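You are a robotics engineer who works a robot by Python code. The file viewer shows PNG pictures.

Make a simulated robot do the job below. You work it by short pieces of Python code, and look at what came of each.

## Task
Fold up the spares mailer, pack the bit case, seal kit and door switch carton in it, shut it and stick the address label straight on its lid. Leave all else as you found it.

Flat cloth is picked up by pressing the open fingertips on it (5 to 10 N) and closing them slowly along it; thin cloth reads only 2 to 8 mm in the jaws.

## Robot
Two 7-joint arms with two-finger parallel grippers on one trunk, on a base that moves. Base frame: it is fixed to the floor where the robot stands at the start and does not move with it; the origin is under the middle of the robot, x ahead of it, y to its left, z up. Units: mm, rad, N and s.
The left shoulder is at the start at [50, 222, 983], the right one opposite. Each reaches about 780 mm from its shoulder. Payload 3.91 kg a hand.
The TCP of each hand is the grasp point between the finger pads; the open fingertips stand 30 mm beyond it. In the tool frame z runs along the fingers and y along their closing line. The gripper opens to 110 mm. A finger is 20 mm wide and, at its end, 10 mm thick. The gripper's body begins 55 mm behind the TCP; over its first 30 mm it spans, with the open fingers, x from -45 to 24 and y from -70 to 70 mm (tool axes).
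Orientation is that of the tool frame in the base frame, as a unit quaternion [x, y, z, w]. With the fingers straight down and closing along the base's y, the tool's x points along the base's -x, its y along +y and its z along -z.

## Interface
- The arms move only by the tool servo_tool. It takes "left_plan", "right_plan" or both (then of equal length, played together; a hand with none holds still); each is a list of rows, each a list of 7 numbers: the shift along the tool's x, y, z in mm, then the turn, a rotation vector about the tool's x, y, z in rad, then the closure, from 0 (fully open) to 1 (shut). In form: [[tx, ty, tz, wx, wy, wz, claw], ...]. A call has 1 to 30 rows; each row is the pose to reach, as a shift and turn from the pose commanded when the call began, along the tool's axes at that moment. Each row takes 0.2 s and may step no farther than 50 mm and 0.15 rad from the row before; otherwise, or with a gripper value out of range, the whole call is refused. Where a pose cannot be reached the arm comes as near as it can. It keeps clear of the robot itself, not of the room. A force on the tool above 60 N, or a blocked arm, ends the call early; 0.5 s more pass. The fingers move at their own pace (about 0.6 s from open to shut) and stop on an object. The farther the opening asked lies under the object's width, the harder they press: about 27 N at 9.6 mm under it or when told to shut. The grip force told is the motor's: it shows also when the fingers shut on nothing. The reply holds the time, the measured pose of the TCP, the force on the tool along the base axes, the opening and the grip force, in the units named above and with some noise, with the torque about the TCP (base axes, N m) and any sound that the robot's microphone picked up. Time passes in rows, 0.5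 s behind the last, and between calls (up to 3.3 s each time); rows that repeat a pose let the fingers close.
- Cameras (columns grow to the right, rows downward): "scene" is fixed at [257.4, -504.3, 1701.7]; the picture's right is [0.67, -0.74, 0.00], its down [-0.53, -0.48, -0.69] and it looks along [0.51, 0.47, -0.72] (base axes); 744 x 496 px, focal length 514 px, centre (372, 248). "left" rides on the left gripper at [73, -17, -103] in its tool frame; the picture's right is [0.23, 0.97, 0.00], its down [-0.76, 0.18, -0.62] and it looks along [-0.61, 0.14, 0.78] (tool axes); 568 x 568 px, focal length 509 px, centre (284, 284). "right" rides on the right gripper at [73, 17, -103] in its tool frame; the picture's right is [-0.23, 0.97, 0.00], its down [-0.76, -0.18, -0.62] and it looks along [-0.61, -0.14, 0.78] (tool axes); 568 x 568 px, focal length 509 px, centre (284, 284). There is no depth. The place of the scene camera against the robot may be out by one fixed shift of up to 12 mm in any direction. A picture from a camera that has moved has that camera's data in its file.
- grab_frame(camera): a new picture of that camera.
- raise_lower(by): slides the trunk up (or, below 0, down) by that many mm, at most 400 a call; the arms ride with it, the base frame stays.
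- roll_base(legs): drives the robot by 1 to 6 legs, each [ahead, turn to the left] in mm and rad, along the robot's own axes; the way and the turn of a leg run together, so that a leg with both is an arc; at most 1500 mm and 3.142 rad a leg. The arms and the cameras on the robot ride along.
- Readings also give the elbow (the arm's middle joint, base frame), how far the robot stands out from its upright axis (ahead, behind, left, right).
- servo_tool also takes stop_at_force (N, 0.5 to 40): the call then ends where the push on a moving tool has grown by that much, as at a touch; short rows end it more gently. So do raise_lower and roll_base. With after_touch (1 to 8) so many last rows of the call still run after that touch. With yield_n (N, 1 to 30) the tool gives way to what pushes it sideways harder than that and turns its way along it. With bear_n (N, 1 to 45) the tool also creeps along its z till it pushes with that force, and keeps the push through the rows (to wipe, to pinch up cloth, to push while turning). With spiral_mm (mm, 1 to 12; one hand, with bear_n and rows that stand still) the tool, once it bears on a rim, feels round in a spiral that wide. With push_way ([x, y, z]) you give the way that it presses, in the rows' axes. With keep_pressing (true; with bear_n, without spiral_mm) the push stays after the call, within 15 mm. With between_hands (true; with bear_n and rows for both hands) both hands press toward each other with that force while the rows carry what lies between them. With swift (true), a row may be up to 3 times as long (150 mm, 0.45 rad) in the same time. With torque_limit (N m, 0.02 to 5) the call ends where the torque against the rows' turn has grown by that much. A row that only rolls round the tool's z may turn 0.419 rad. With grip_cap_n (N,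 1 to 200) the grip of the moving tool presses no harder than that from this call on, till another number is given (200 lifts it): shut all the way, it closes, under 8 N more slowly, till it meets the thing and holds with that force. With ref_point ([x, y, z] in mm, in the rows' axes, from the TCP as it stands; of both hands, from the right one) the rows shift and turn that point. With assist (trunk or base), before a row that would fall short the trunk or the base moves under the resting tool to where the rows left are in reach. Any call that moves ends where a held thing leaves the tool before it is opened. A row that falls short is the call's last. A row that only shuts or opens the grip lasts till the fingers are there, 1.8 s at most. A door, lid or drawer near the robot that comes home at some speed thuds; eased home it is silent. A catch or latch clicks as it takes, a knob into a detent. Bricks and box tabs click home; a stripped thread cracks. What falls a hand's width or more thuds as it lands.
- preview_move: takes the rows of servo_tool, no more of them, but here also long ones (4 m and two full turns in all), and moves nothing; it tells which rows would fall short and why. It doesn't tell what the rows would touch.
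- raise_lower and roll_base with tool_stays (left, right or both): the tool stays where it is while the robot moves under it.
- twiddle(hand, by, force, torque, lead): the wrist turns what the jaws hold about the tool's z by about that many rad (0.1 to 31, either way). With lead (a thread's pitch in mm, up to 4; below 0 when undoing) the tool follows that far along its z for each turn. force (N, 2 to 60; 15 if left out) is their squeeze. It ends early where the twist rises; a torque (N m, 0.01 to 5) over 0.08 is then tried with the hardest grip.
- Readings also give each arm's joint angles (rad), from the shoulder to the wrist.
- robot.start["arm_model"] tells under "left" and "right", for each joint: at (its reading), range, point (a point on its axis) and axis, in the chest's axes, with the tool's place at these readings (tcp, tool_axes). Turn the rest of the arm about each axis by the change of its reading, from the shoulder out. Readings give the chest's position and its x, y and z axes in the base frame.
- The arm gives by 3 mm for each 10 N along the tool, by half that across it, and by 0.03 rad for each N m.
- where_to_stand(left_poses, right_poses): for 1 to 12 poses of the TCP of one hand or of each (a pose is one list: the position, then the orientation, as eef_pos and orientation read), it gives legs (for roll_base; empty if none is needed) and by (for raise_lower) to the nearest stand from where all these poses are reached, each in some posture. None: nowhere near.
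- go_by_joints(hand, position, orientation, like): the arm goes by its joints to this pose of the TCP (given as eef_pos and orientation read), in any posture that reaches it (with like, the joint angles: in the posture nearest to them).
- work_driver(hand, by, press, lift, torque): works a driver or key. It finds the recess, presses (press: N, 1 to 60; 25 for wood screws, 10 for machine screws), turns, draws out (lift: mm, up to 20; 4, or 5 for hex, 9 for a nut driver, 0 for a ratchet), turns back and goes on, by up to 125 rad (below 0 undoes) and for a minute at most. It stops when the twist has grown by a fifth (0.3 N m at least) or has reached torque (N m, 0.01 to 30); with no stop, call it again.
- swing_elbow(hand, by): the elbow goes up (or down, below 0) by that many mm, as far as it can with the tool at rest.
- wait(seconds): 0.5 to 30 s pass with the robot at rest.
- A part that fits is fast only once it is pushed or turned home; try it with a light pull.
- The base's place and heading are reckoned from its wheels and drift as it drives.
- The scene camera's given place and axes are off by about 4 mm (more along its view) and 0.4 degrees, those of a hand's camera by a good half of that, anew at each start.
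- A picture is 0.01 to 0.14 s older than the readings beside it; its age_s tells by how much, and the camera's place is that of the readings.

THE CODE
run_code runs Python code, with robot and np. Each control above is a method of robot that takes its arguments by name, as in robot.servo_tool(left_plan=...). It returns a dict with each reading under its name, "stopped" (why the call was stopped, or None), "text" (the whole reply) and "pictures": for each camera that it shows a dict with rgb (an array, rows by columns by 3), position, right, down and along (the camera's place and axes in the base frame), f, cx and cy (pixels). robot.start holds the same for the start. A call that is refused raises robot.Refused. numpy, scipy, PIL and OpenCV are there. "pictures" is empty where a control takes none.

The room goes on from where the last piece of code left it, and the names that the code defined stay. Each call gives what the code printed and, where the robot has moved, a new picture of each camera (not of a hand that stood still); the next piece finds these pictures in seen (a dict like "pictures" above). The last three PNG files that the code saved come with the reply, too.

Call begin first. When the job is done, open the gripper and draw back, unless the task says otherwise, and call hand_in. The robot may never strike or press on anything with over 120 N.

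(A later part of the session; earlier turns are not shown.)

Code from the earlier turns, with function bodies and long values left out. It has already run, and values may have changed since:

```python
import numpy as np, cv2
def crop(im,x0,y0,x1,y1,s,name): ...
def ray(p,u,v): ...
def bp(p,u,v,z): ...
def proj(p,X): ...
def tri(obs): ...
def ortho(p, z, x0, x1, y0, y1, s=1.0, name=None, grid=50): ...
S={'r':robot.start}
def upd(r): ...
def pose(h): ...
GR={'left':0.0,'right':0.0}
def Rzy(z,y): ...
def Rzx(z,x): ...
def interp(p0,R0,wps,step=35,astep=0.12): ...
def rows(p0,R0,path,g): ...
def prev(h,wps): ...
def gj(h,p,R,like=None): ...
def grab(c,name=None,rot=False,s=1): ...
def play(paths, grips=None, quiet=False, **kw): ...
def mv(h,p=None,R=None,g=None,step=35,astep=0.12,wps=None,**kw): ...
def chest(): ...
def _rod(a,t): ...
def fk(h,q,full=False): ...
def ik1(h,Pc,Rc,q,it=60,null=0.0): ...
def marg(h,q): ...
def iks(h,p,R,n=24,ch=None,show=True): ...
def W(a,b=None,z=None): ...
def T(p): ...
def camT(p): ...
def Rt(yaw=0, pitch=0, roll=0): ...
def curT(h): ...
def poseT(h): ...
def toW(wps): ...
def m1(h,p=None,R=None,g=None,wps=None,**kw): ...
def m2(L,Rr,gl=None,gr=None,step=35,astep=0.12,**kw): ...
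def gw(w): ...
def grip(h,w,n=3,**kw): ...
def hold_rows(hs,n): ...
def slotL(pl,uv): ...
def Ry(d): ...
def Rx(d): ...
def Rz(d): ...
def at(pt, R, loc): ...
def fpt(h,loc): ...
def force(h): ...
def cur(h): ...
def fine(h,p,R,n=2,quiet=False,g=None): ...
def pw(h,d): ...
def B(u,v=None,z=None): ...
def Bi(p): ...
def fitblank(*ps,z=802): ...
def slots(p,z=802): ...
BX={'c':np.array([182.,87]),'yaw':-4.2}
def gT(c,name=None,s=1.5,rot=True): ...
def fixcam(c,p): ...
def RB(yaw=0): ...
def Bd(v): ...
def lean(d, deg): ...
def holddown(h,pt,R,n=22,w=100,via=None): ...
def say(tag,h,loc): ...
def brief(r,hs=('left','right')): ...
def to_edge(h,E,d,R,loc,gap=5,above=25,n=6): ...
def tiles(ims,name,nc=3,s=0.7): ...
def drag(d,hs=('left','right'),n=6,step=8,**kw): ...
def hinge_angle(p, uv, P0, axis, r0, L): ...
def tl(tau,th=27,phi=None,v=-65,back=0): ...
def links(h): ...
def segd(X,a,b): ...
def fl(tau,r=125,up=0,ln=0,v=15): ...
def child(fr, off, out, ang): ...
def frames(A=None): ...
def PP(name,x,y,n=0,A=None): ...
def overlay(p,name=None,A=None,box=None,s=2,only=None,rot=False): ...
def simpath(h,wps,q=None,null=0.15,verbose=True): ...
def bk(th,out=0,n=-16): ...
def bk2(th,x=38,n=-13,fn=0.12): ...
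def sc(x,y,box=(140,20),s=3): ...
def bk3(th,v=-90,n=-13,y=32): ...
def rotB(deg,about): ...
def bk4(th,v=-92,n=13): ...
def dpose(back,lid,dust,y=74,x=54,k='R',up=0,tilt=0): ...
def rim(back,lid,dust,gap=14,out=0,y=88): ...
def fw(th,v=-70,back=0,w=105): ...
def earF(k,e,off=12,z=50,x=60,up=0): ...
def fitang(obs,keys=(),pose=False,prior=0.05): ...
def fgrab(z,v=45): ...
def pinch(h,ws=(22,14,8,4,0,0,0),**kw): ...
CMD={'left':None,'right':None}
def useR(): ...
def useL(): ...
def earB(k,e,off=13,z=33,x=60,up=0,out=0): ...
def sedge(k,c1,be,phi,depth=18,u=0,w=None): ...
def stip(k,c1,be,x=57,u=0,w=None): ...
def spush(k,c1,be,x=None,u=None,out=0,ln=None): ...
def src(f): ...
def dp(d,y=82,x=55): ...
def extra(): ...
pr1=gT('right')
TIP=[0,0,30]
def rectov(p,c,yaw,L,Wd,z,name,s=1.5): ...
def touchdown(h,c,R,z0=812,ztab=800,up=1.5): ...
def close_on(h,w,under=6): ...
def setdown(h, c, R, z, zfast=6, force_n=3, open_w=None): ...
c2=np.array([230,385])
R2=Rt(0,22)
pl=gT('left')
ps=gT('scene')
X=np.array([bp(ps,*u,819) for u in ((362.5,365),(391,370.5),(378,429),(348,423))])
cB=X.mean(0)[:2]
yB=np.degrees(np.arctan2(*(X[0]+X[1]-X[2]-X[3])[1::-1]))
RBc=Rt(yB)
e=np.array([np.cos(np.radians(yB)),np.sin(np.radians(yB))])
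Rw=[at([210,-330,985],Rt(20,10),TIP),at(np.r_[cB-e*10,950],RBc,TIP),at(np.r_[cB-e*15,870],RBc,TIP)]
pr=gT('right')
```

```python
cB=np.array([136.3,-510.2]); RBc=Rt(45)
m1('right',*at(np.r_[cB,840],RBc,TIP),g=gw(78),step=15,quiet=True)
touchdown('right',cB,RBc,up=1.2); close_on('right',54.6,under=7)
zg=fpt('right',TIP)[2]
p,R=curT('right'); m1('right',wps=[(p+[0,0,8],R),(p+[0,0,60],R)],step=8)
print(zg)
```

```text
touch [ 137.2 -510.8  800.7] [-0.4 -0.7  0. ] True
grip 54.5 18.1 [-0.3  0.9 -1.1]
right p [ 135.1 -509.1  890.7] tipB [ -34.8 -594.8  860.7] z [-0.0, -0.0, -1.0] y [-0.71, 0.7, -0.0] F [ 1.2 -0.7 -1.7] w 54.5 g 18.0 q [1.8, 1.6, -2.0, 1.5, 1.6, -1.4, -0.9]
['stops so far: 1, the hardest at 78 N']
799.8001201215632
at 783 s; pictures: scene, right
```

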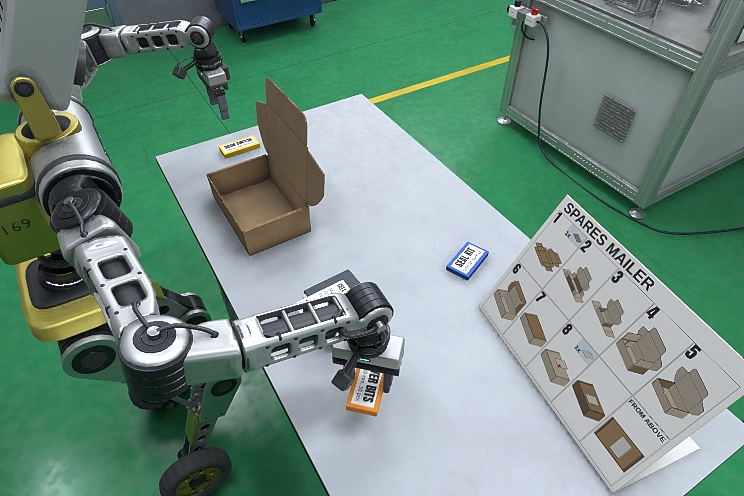

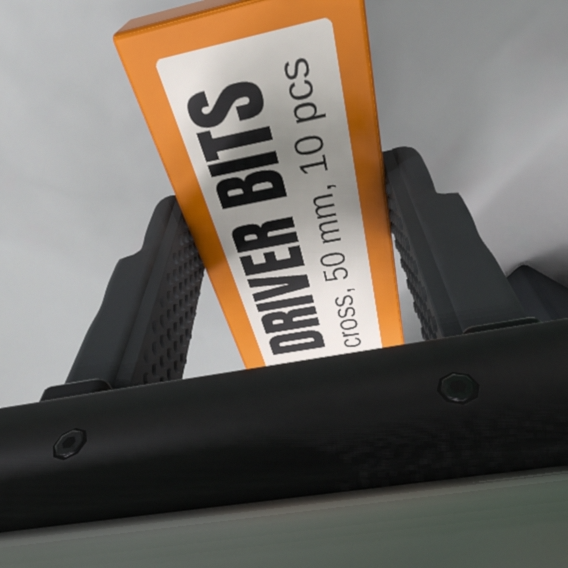

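```python
useR()
Rw=[at([136,-505,935],Rt(45),TIP),at([135,-300,940],Rt(20),TIP),at(B(-5,-180,940),RB(0),TIP),at(B(0,-64,925),RB(0),TIP)]
simpath('right',Rw+[at(B(5,-64,804),RB(0),TIP)])
m1('right',wps=Rw,step=25)
pr=gT('right'); overlay(pr,'a.png',s=1.5,only=['R1','R3','L1','L3','floor','front','back'])
```

```text
sim right err 0.0 margin 0.35 [1.52, 0.35, -1.88, 1.77, 1.46, -1.26, 1.44] elbowB [ -49.3 -333.2 1112.9]
right p [166.3  16.8 954.8] tipB [ -0.1 -63.  924.8] z [-0.0, -0.0, -1.0] y [-0.01, 1.0, -0.0] F [-0.3  0.2 -0.7] w 54.5 g 18.0 q [1.8, 0.4, -1.8, 1.9, 1.7, -1.4, 1.4]
['stops so far: 1, the hardest at 78 N']
at 788 s; pictures: scene, right, a.png
```

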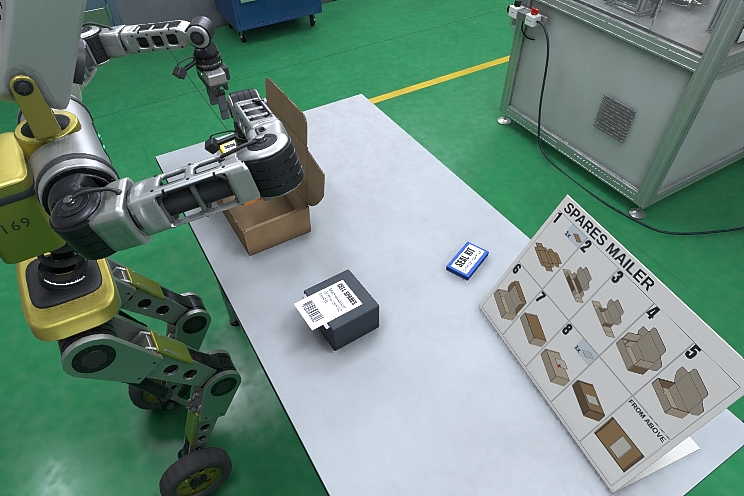

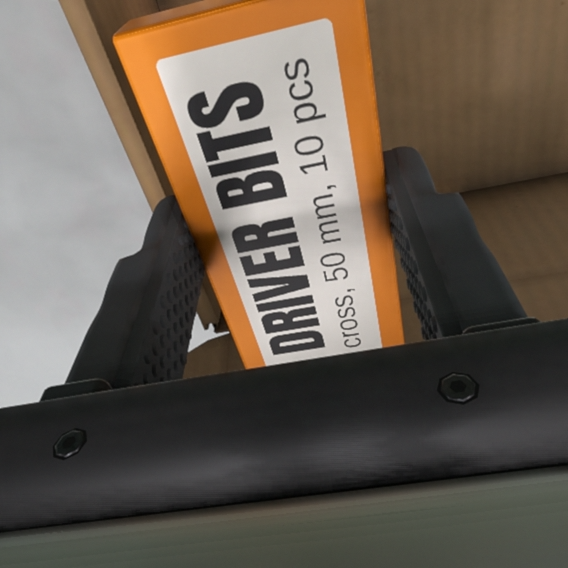

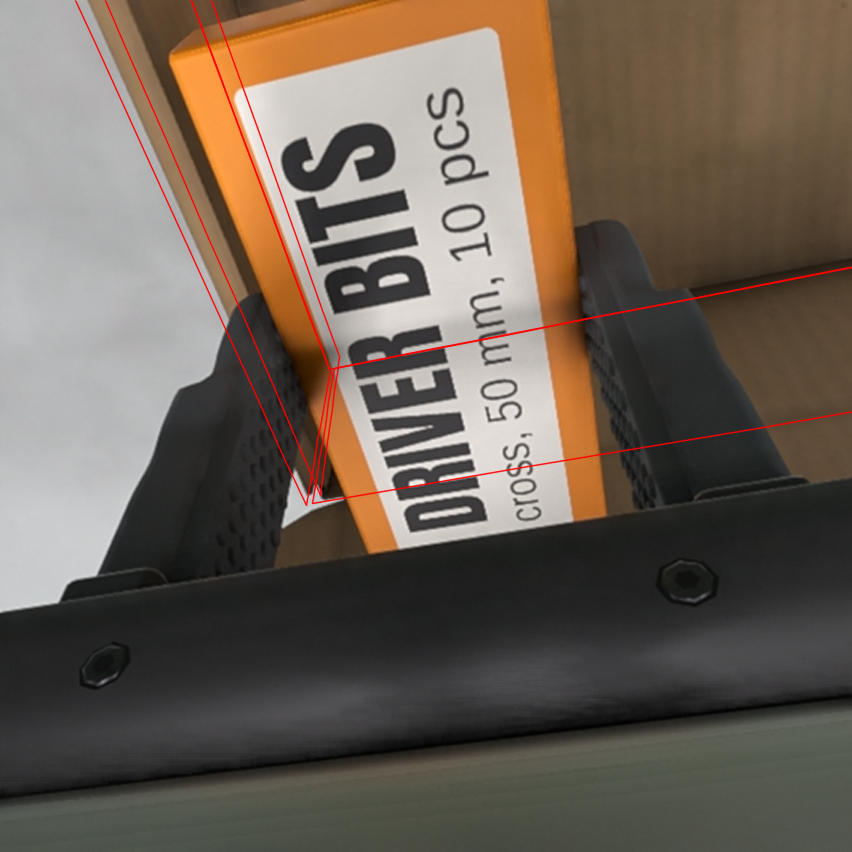

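```python
BX['c']=BX['c']+[0,2]
c=B(4,-63,0)[:2]
m1('right',*at(np.r_[c,885],RB(0),TIP),step=15,quiet=True)
m1('right',*at(np.r_[c,820],RB(0),TIP),step=10,quiet=True,stop_at_force=5); say('dn','right',TIP)
assert not S['r']['stopped']
setdown('right',c,RB(0),803,open_w=62)
p,R=curT('right'); m1('right',wps=[(p+[0,0,25],R),(p+[-10,0,120],R)],step=12)
pr=gT('right'); overlay(pr,'a.png',s=1.5,only=['R1','R3','L1','L3','floor','front','back'])
```

```text
dn B [  0.1 -61.8 819.5] F [-0.4  0.6 -0.8] w 54.5 g 18.3 
set [170.5  17.3 803.7] [ 0.5 -0.4  0.4] True ["stopped in row 6 (right hand): the force on the tool changed by as much as was asked; the commanded pose now lies on the row's line, as far along as the tool got"]
open 62.0 [-0.5 -0.1  0.6]
right p [159.   19.3 956.7] tipB [ -7.4 -62.6 926.7] z [-0.0, -0.0, -1.0] y [0.0, 1.0, -0.0] F [-0.5 -0.7  0.7] w 62.0 g 0.0 q [1.8, 0.4, -1.8, 1.9, 1.8, -1.4, 1.5]
['stops so far: 1, the hardest at 78 N']
at 801 s; pictures: scene, right, a.png
```

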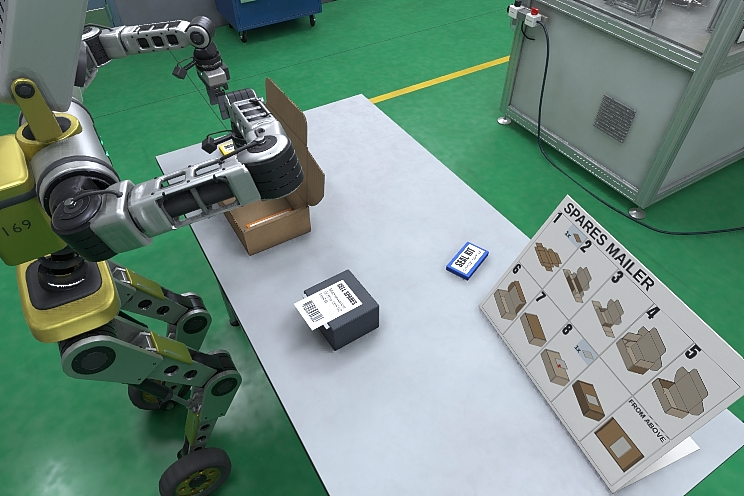

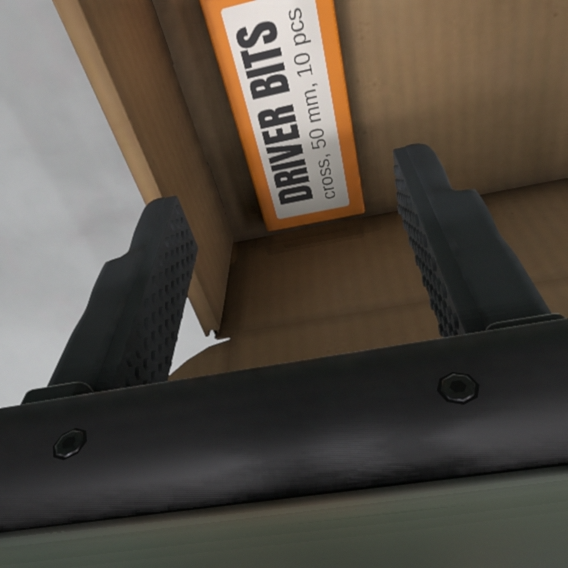

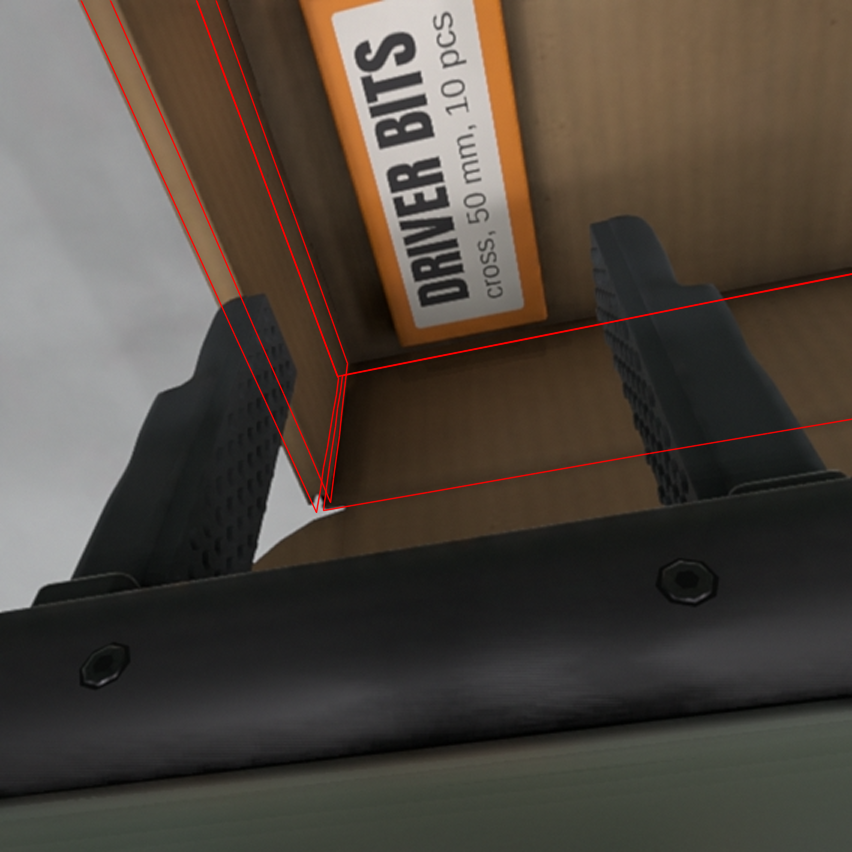

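```python
ps=gT('scene')
print('board bottom left',bp(ps,479,309,800),'bottom right',bp(ps,612,492,800))
print('from hand cam: front corner',bp(pr1,50,85,800),'back corner',bp(pr1,158,222,800))
for z in (1000,1050,1100): print(z,bp(ps,568,194,z))
cS=np.array([506.5,-330]); 
m1('right',wps=[at(B(-10,-200,945),RB(0),TIP),at([300,-240,950],Rt(10,20),TIP)],g=gw(84),step=30,quiet=True)
for yaw,pt in ((21.7,35),(21.7,45),(21.7,55),(15,45),(10,45)):
    print(yaw,pt); w=[at(np.r_[cS,807],Rt(yaw,pt),TIP)]; simpath('right',w); prev('right',toW(w))
```

```text
board bottom left [ 452.2 -449.7  800. ] bottom right [ 401.2 -862.8  800. ]
from hand cam: front corner [ 449.3 -443.7  800. ] back corner [ 634.6 -470.5  800. ]
1000 [ 683.3 -411.9 1000. ]
1050 [ 627.7 -448.  1050. ]
1100 [ 572. -484. 1100.]
21.7 35
sim right err 44.9 margin 0.45 [1.25, 0.58, -1.42, 0.49, 1.86, -0.81, -0.67] elbowB [ -87.6 -398.1 1050.9]
right hand would fall short: row 1 (row 1: the arm is stretched; short by 26.0 mm and 0.035 rad; no clear posture reaches the last pose from here; it does with the base 100.0 mm ahead and 0.0 to the left; with assist the robot looks for a place from which the rows are in reach)
21.7 45
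sim right err 20.0 margin 0.03 [1.24, 0.4, -1.16, 0.07, 2.01, -0.8, -1.12] elbowB [ -67.4 -351.3 1044.8]
right hand would fall short: row 1 (row 1: the arm is stretched; short by 10.0 mm and 0.017 rad; the last pose is in reach with the trunk moved by -50.0 mm; with assist the robot looks for a place from which the rows are in reach)
21.7 55
sim right err 2.7 margin 0.10 [1.16, 0.46, -1.01, 0.14, 2.15, -0.71, -1.33] elbowB [ -79.2 -367.3 1029.6]
every row is in reach
15 45
sim right err 0.4 margin 0.24 [1.22, 0.49, -1.28, 0.28, 1.92, -0.66, -0.81] elbowB [ -77.7 -373.1 1041. ]
every row is in reach
10 45
sim right err 0.1 margin 0.44 [1.21, 0.56, -1.38, 0.47, 1.79, -0.57, -0.49] elbowB [ -88.1 -393.4 1041. ]
every row is in reach
at 805 s; pictures: scene, right
```

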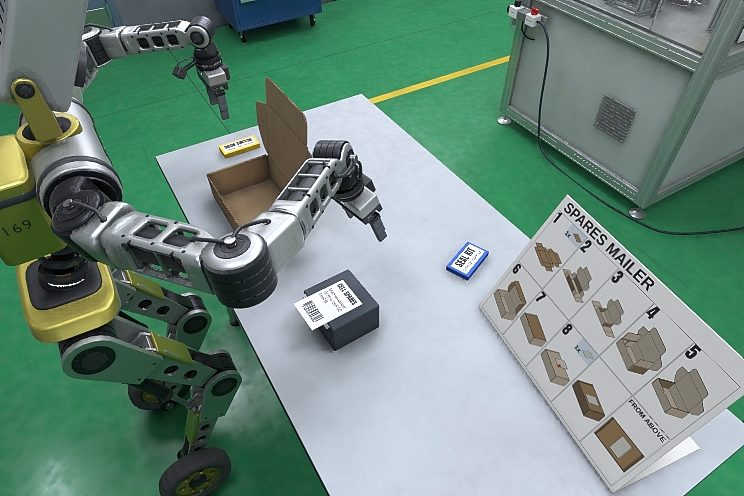

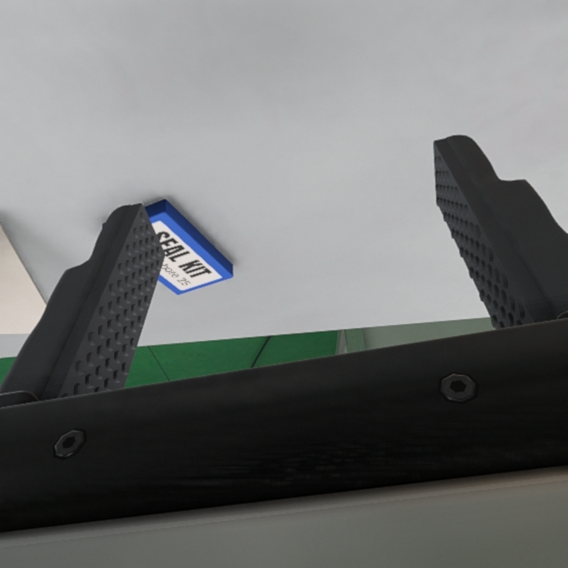

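```python
yS=20.5; eS=np.array([np.cos(np.radians(21.7)),np.sin(np.radians(21.7))]); gS=cS-eS*27; RS=Rt(yS,42)
w=[at(np.r_[gS-eS*50,875],RS,TIP)]
simpath('right',w+[at(np.r_[gS,807],RS,TIP)]); prev('right',toW(w+[at(np.r_[gS,807],RS,TIP)]))
m1('right',wps=[at([390,-320,915],Rt(16,34),TIP)]+w,step=20)
pr=gT('right'); rectov(pr,cS,21.7,96,55,814,'b.png'); ortho(pr,814,430,590,-410,-250,s=5,name='a.png',grid=10);
```

```text
sim right err 0.1 margin 0.41 [1.21, 0.61, -1.33, 0.45, 1.95, -0.73, -0.82] elbowB [ -94.9 -406.5 1044.3]
every row is in reach
right p [ 414.4 -366.1  897.9] tipB [ 265.8 -441.8  875.6] z [0.63, 0.23, -0.74] y [-0.34, 0.94, -0.0] F [-0.5  0.6 -0.2] w 84.0 g 0.0 q [1.4, 1.0, -1.6, 1.0, 1.9, -0.7, -0.5]
['stops so far: 1, the hardest at 78 N']
at 807 s; pictures: scene, right, b.png, a.png
```

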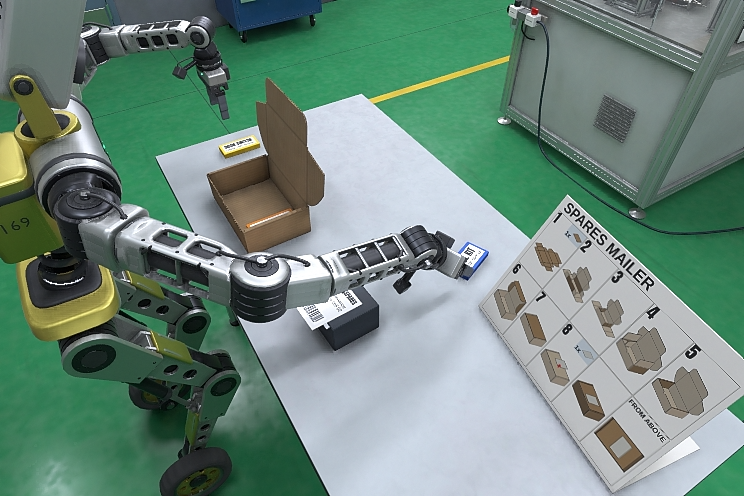

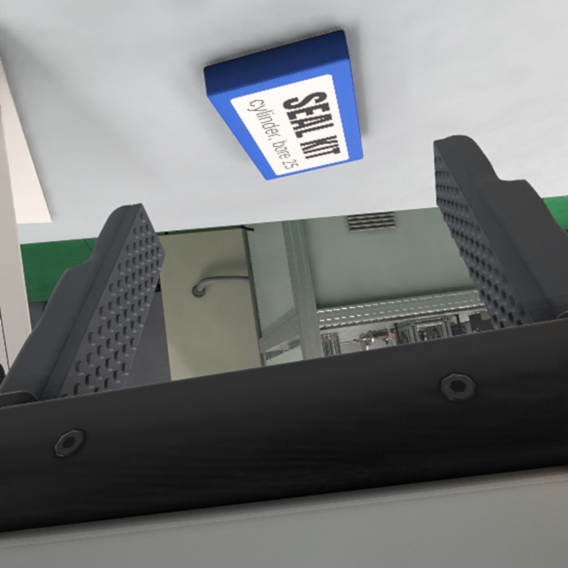

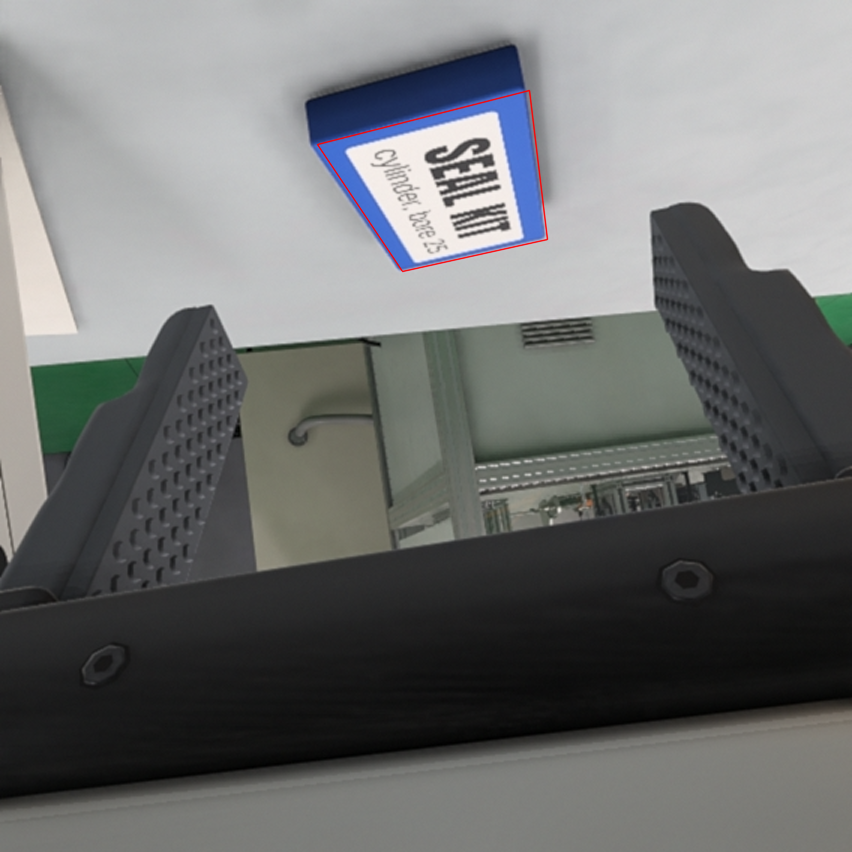

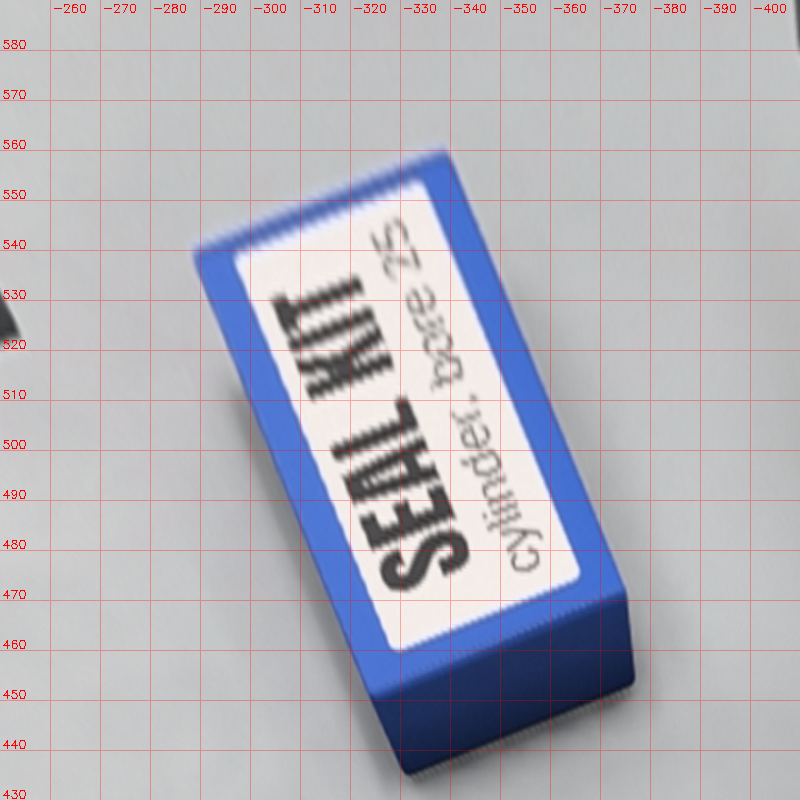

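```python
cS=np.array([505.5,-331.6]); gS=cS-eS*19; RS=Rt(21.2,42)
prev('right',toW([at(np.r_[gS,806],RS,TIP)]))
m1('right',*at(np.r_[gS-eS*8,840],RS,TIP),step=12,quiet=True)
touchdown('right',gS,RS,up=1.2); close_on('right',55,under=7)
zg=fpt('right',TIP)[2]
p,R=curT('right'); m1('right',wps=[(p+[-4,0,8],R),(p+[-40,0,30],R)],step=8)
print(zg)
```

```text
every row is in reach
touch [ 488.1 -339.8  806. ] [-0.  -0.3  1. ] True
grip 56.7 25.4 [ 0.2 -0.1  3.9]
right p [ 428.6 -346.   861.1] tipB [ 280.  -421.3  838.9] z [0.63, 0.24, -0.74] y [-0.36, 0.93, -0.0] F [ 0.6 -0.8 -0.1] w 56.7 g 26.3 q [1.3, 0.9, -1.6, 0.9, 2.0, -0.6, -0.6]
['stops so far: 1, the hardest at 78 N']
806.8529466647182
at 818 s; pictures: scene, right
```

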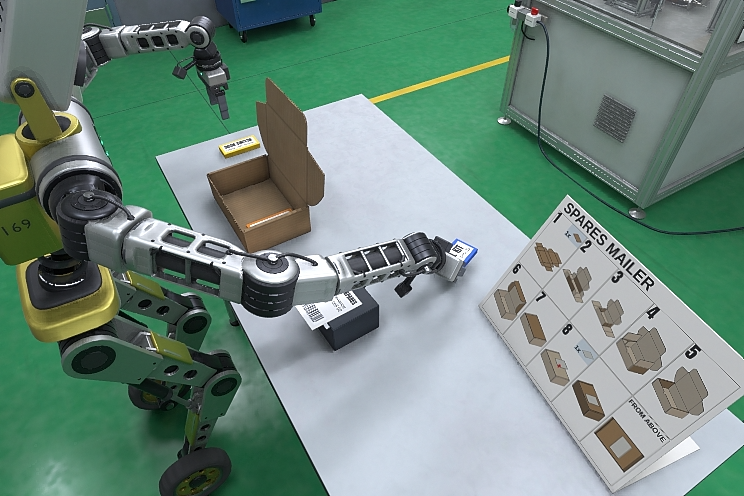

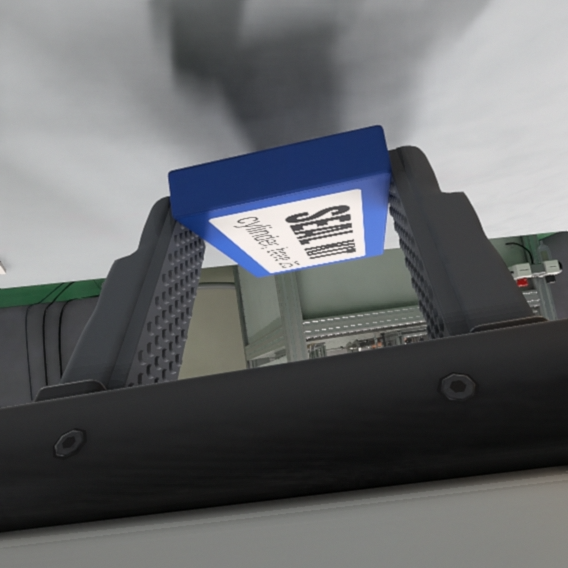

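```python
ps=gT('scene')
print('printer',bp(ps,335,350,800),bp(ps,379,327,800),bp(ps,348,269,880),bp(ps,379,303,880))
g2=np.array([362,-198]); R2=Rt(4,42)
simpath('right',[at([430,-250,845],Rt(10,42),TIP),at(np.r_[g2,830],R2,TIP),at(np.r_[g2,806],R2,TIP)])
m1('right',wps=[at([430,-250,845],Rt(10,42),TIP),at(np.r_[g2,830],R2,TIP)],step=15)
```

```text
printer [ 132.7 -381.4  800. ] [ 239.6 -378.7  800. ] [ 230.4 -264.7  880. ] [ 239.9 -376.7  880. ]
sim right err 0.0 margin 0.77 [1.25, 0.92, -1.66, 1.69, 0.63, -0.8, 1.14] elbowB [-149.9 -477.  1065.3]
right p [ 342.1 -197.6  854.9] tipB [ 195.3 -278.6  832.7] z [0.67, 0.05, -0.74] y [-0.07, 1.0, -0.0] F [0.5 0.9 0.1] w 56.7 g 26.4 q [1.5, 0.9, -1.9, 1.7, 0.7, -0.8, 1.2]
['stops so far: 1, the hardest at 78 N']
at 821 s; pictures: scene, right
```

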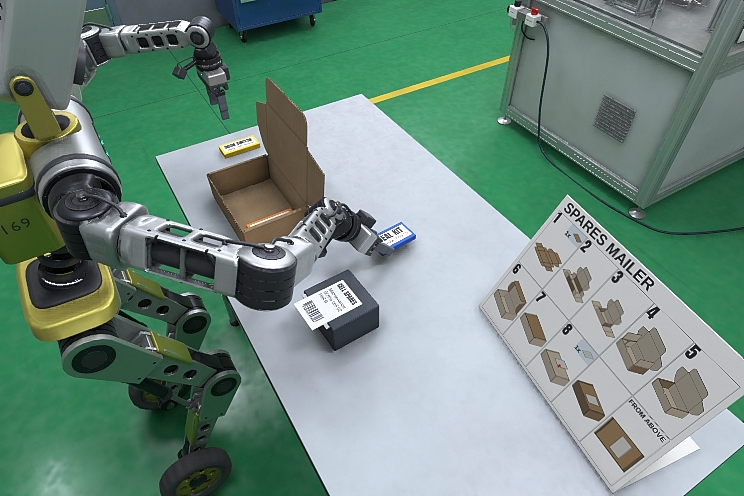

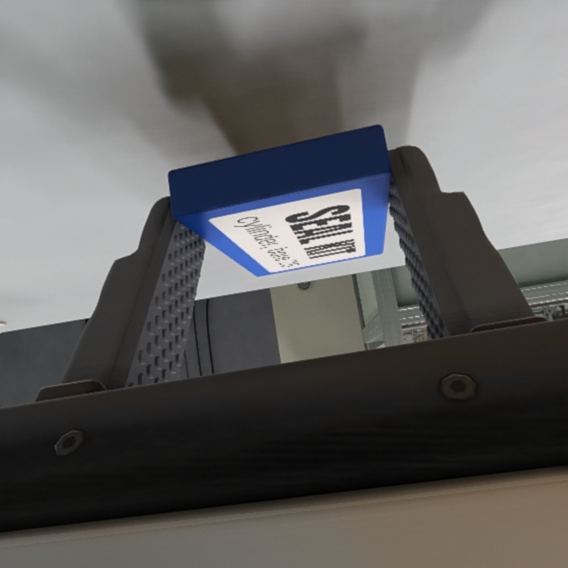

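```python
setdown('right',g2,R2,807,open_w=84)
cS=g2+19*np.array([np.cos(np.radians(4.5)),np.sin(np.radians(4.5))])
RE=Rt(94.5)
w=[at(np.r_[g2,850],Rt(4,40),TIP),at(np.r_[g2,880],Rt(10,10),TIP),at(np.r_[cS-[10,0],880],Rt(50),TIP),at(np.r_[cS-[0,10],865],RE,TIP)]
simpath('right',w+[at(np.r_[cS,802],RE,TIP)])
m1('right',wps=w,g=gw(110),step=20)
pr=gT('right'); rectov(pr,cS,4.5,96,56,814,'b.png'); ortho(pr,814,cS[0]-80,cS[0]+80,cS[1]-80,cS[1]+80,s=5,name='a.png',grid=10); print(cS)
```

```text
set [ 362.5 -197.8  808.7] [ 0.  -0.4  0.8] True ["stopped in row 6 (right hand): the force on the tool changed by as much as was asked; the commanded pose now lies on the row's line, as far along as the tool got"]
open 83.7 [ 0.3 -1.   0.6]
sim right err 0.0 margin 0.55 [1.41, 0.41, -1.69, 0.73, 1.61, -1.34, -1.32] elbowB [ -58.2 -350.5 1086.4]
right p [ 380.6 -205.9  894.3] tipB [ 213.5 -288.5  864.3] z [-0.01, -0.01, -1.0] y [-1.0, -0.09, 0.01] F [ 0.1 -0.5  0.4] w 109.7 g 0.1 q [1.5, 0.5, -1.7, 0.8, 1.6, -1.5, -1.3]
['stops so far: 1, the hardest at 78 N']
[ 380.9 -196.5]
at 830 s; pictures: scene, right, b.png, a.png
```

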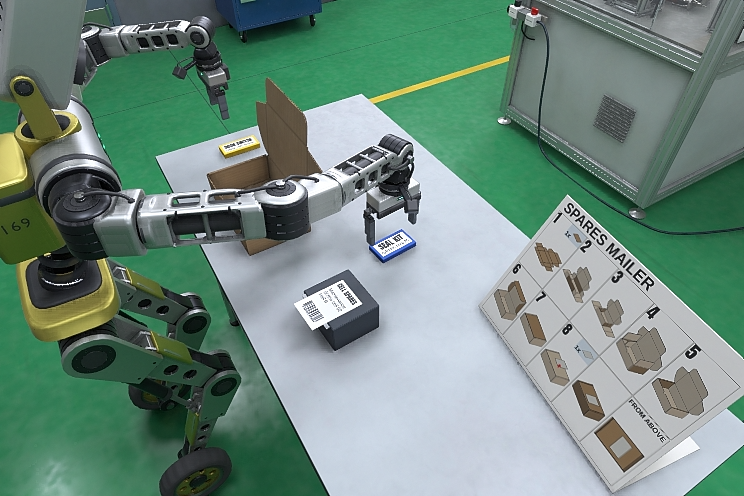

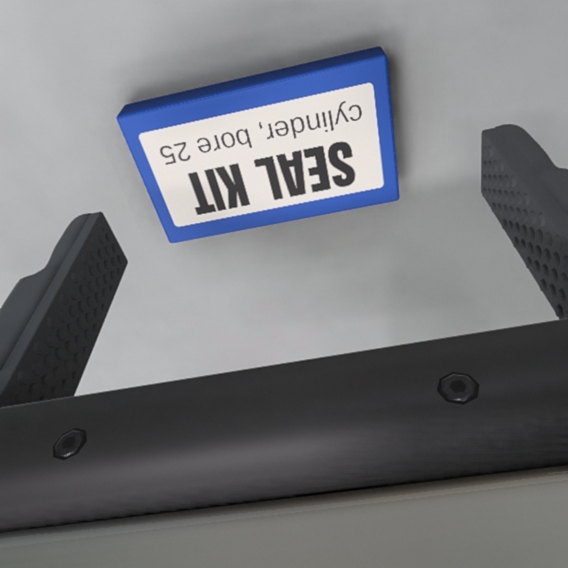

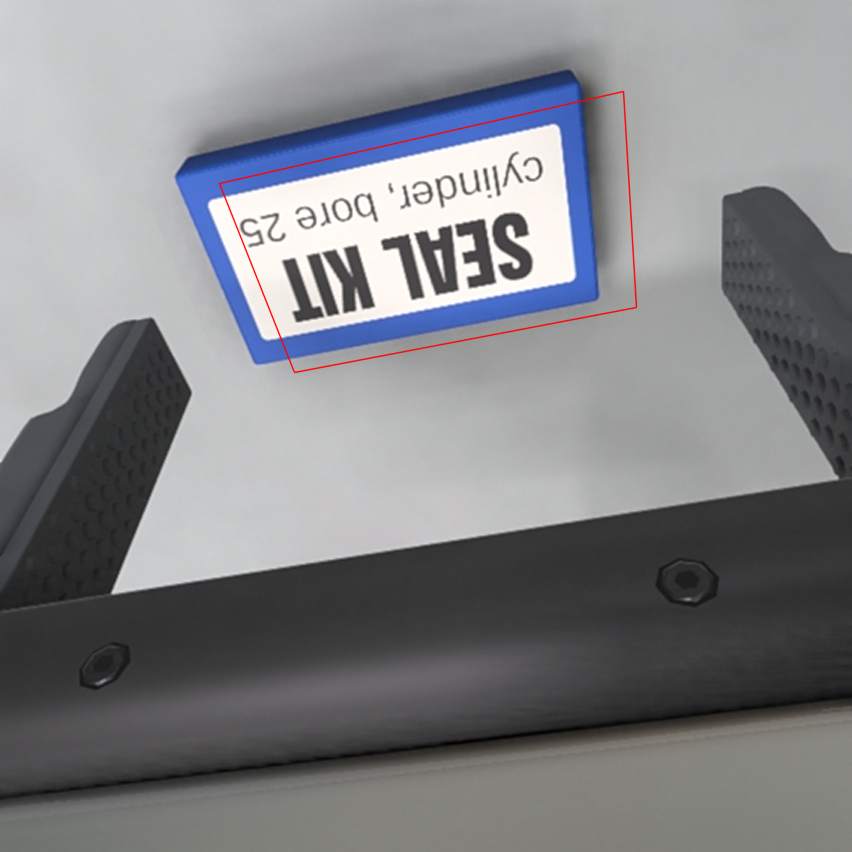

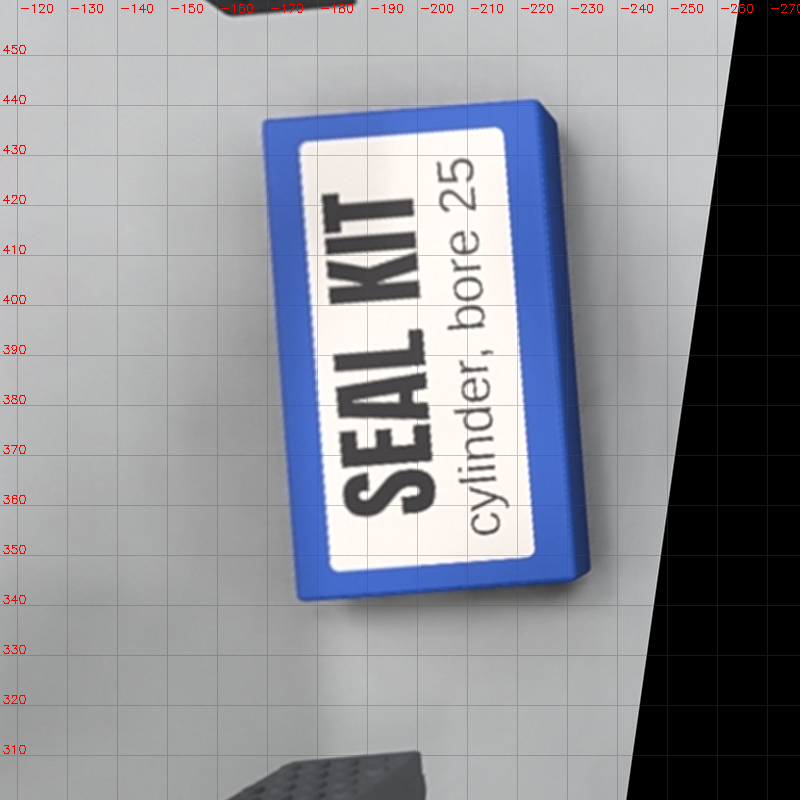

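```python
cS=np.array([391.2,-200.3]); RE=Rt(94.2)
prev('right',toW([at(np.r_[cS,801],RE,TIP)]))
m1('right',*at(np.r_[cS,830],RE,TIP),step=10,quiet=True); fine('right',*at(np.r_[cS,821],RE,TIP))
pr=gT('right'); rectov(pr,cS,4.2,96.5,55,814,'b.png')
m1('right',*at(np.r_[cS,808],RE,TIP),step=3,stop_at_force=3)
```

```text
every row is in reach
right p [ 390.7 -200.8  849.6] tipB [ 223.9 -283.3  819.6] z [0.01, -0.0, -1.0] y [-1.0, -0.08, -0.01] F [1.  0.4 0.3] w 109.7 g 0.1 q [1.5, 0.4, -1.9, 0.7, 1.8, -1.3, -1.4]
['stops so far: 1, the hardest at 78 N']
right p [ 390.  -200.4  839.6] tipB [ 222.9 -283.   809.6] z [-0.01, -0.0, -1.0] y [-1.0, -0.08, 0.01] F [ 0.7  0.  -0.3] w 109.7 g 0.0 q [1.5, 0.4, -1.9, 0.6, 1.8, -1.3, -1.4]
['stops so far: 1, the hardest at 78 N']
at 835 s; pictures: scene, right, b.png
```

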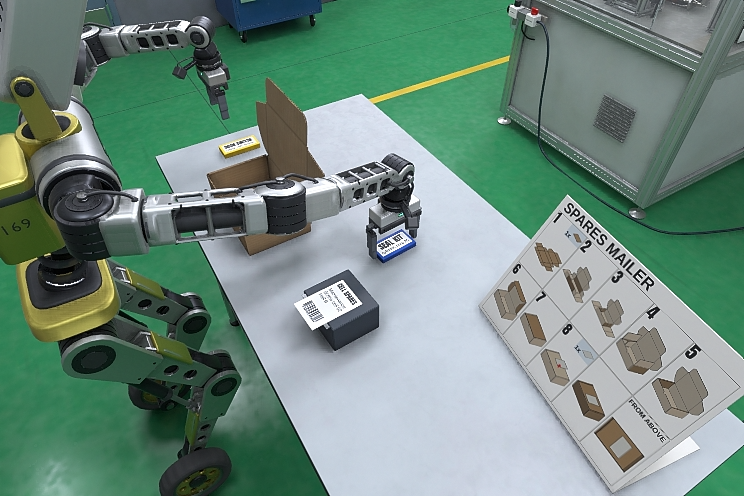

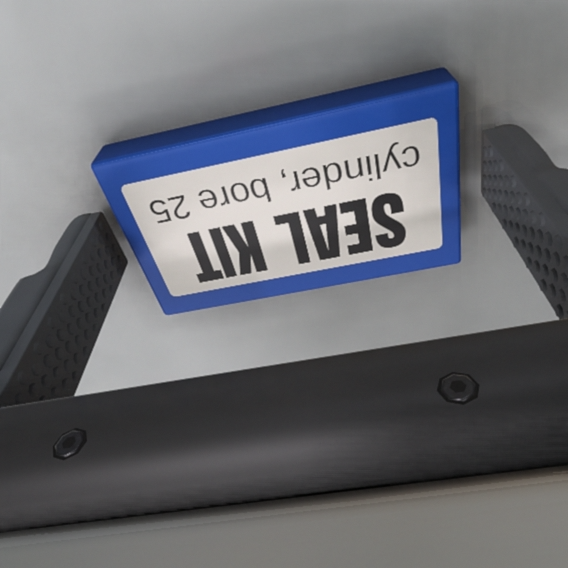

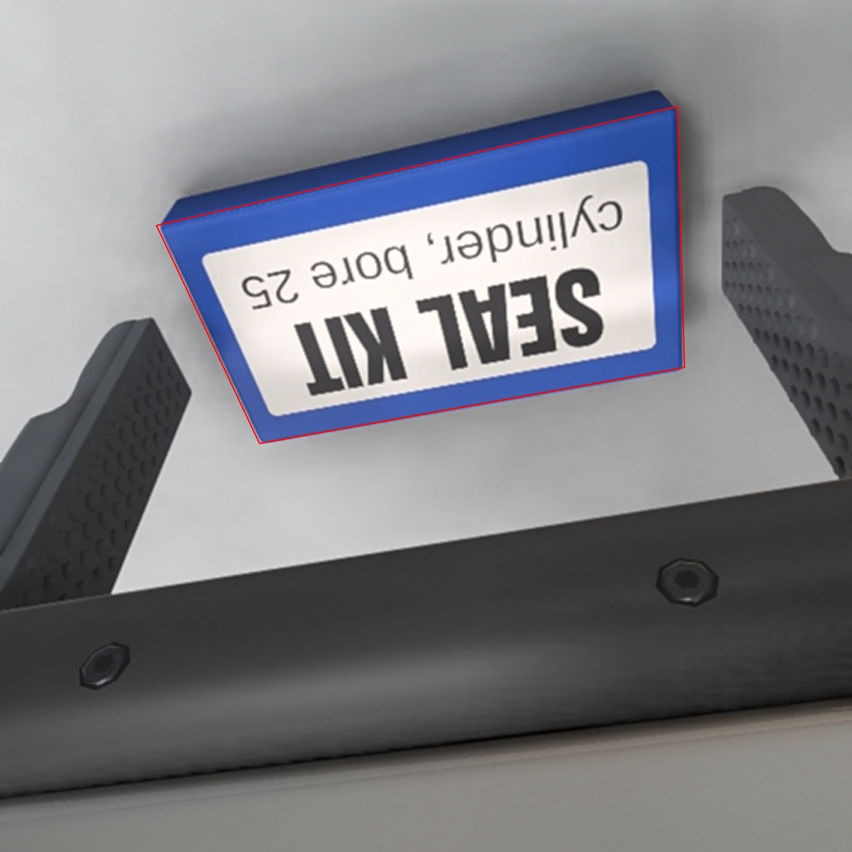

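```python
touchdown('right',cS,RE,z0=808,up=1.5); close_on('right',96,under=6)
p,R=curT('right'); m1('right',wps=[(p+[-2,0,8],R),(p+[-20,-5,60],R)],step=10)
w=[at([300,-215,925],Rt(92),TIP),at(B(-10,-270,930),RB(90),TIP),at(B(-8,-100,925),RB(90),TIP),at(B(-2,0,915),RB(90),TIP)]
simpath('right',w+[at(B(0,0,805),RB(90),TIP)])
if S['r']['right_width']>90: m1('right',wps=w,step=25)
pr=gT('right'); overlay(pr,'a.png',s=1.5,only=['R1','R3','L1','L3','floor','front','back'])
pl=gT('left')
```

```text
touch [ 390.8 -199.5  799.4] [-0.9 -0.5 -1. ] True
grip 98.9 26.4 [-0.1 -0.3  0.1]
right p [ 368.9 -206.3  891.2] tipB [ 202.  -288.7  861.2] z [0.0, 0.0, -1.0] y [-1.0, -0.07, 0.0] F [0.1 0.2 0.6] w 98.9 g 26.8 q [1.6, 0.5, -1.8, 0.9, 1.7, -1.4, -1.2]
['stops so far: 1, the hardest at 78 N']
sim right err 0.0 margin 0.41 [1.52, 0.14, -1.87, 1.62, 1.51, -1.27, -0.07] elbowB [ -37.9 -272.9 1111. ]
right p [163.4  80.9 945.3] tipB [ -2.7  -1.  915.3] z [0.0, -0.0, -1.0] y [-1.0, -0.01, -0.0] F [-0.2  0.4 -1. ] w 98.9 g 26.2 q [1.8, 0.2, -1.8, 1.7, 1.8, -1.4, -0.1]
['stops so far: 1, the hardest at 78 N']
at 848 s; pictures: scene, right, a.png
```

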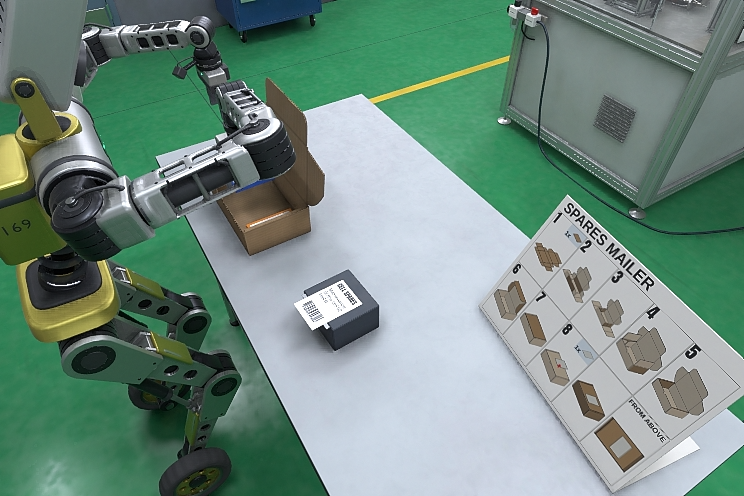

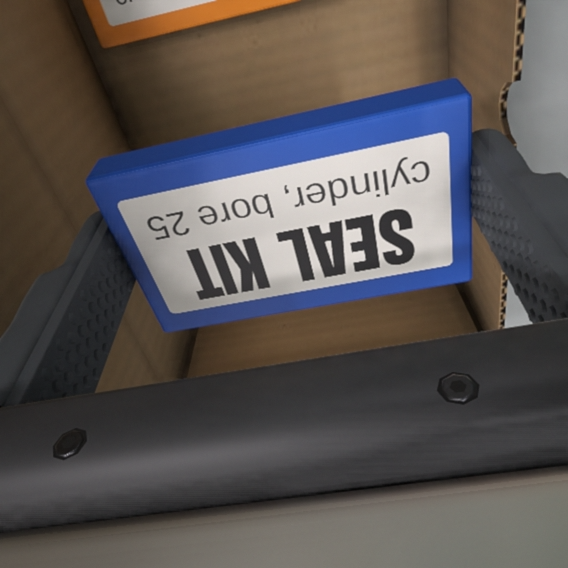

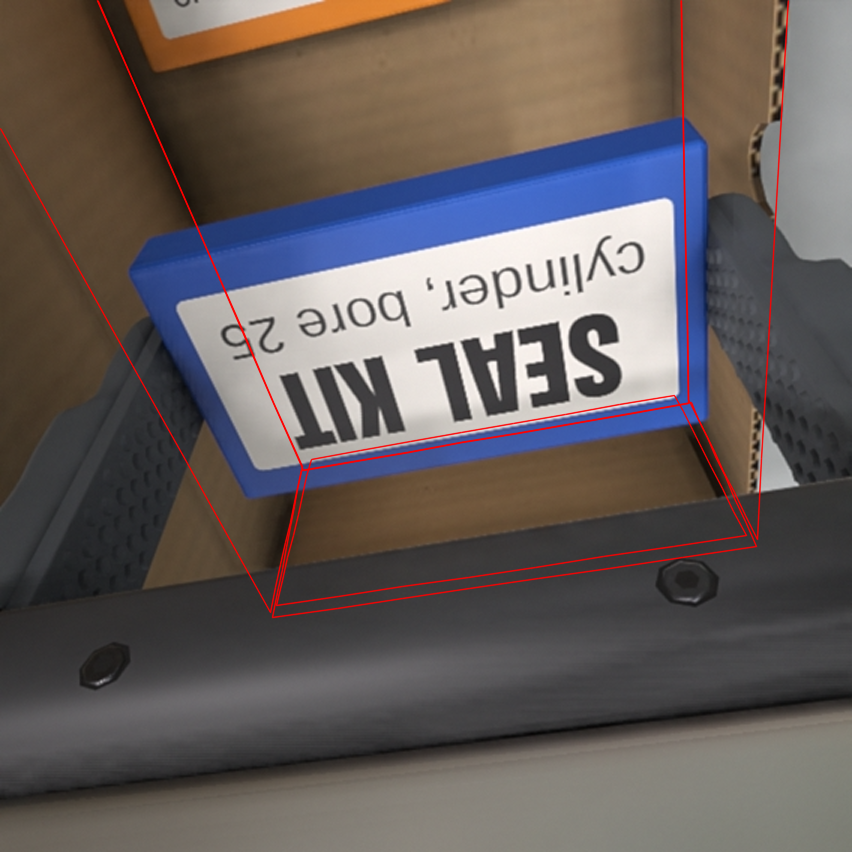

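```python
print('bit case corner',Bi(bp(pr,103,48,816)),Bi(bp(pr,296,0,816)))
c=B(2,-2,0)[:2]
m1('right',*at(np.r_[c,890],RB(90),TIP),step=15,quiet=True)
m1('right',*at(np.r_[c,822],RB(90),TIP),step=8,quiet=True,stop_at_force=5); say('dn','right',TIP)
assert not S['r']['stopped']
setdown('right',c,RB(90),803,open_w=106)
p,R=curT('right'); m1('right',wps=[(p+[0,0,25],R),(p+[-6,0,110],R),(p+[-25,-120,160],R)],step=14)
pr=gT('right'); overlay(pr,'a.png',s=1.5,only=['R1','R3','L1','L3','floor','front','back'])
```

```text
bit case corner [ 67.6 -38.2 816. ] [-15.4 -37.7 816. ]
dn B [ -0.7  -3.7 821.3] F [-0.3  0.3  0.4] w 98.9 g 26.2 
set [168.   79.3 805.2] [-0.5 -0.8 -0.1] True ["stopped in row 6 (right hand): the force on the tool changed by as much as was asked; the commanded pose now lies on the row's line, as far along as the tool got"]
open 105.7 [ 1.   0.3 -0.2]
right p [143.6 -39.7 992.4] tipB [ -22.8 -121.4  962.4] z [0.0, 0.0, -1.0] y [-1.0, -0.01, -0.0] F [ 0.2 -0.7 -0.7] w 105.7 g 0.1 q [1.9, 0.6, -1.7, 2.0, 1.8, -1.5, -0.2]
['stops so far: 1, the hardest at 78 N']
at 861 s; pictures: scene, right, a.png
```

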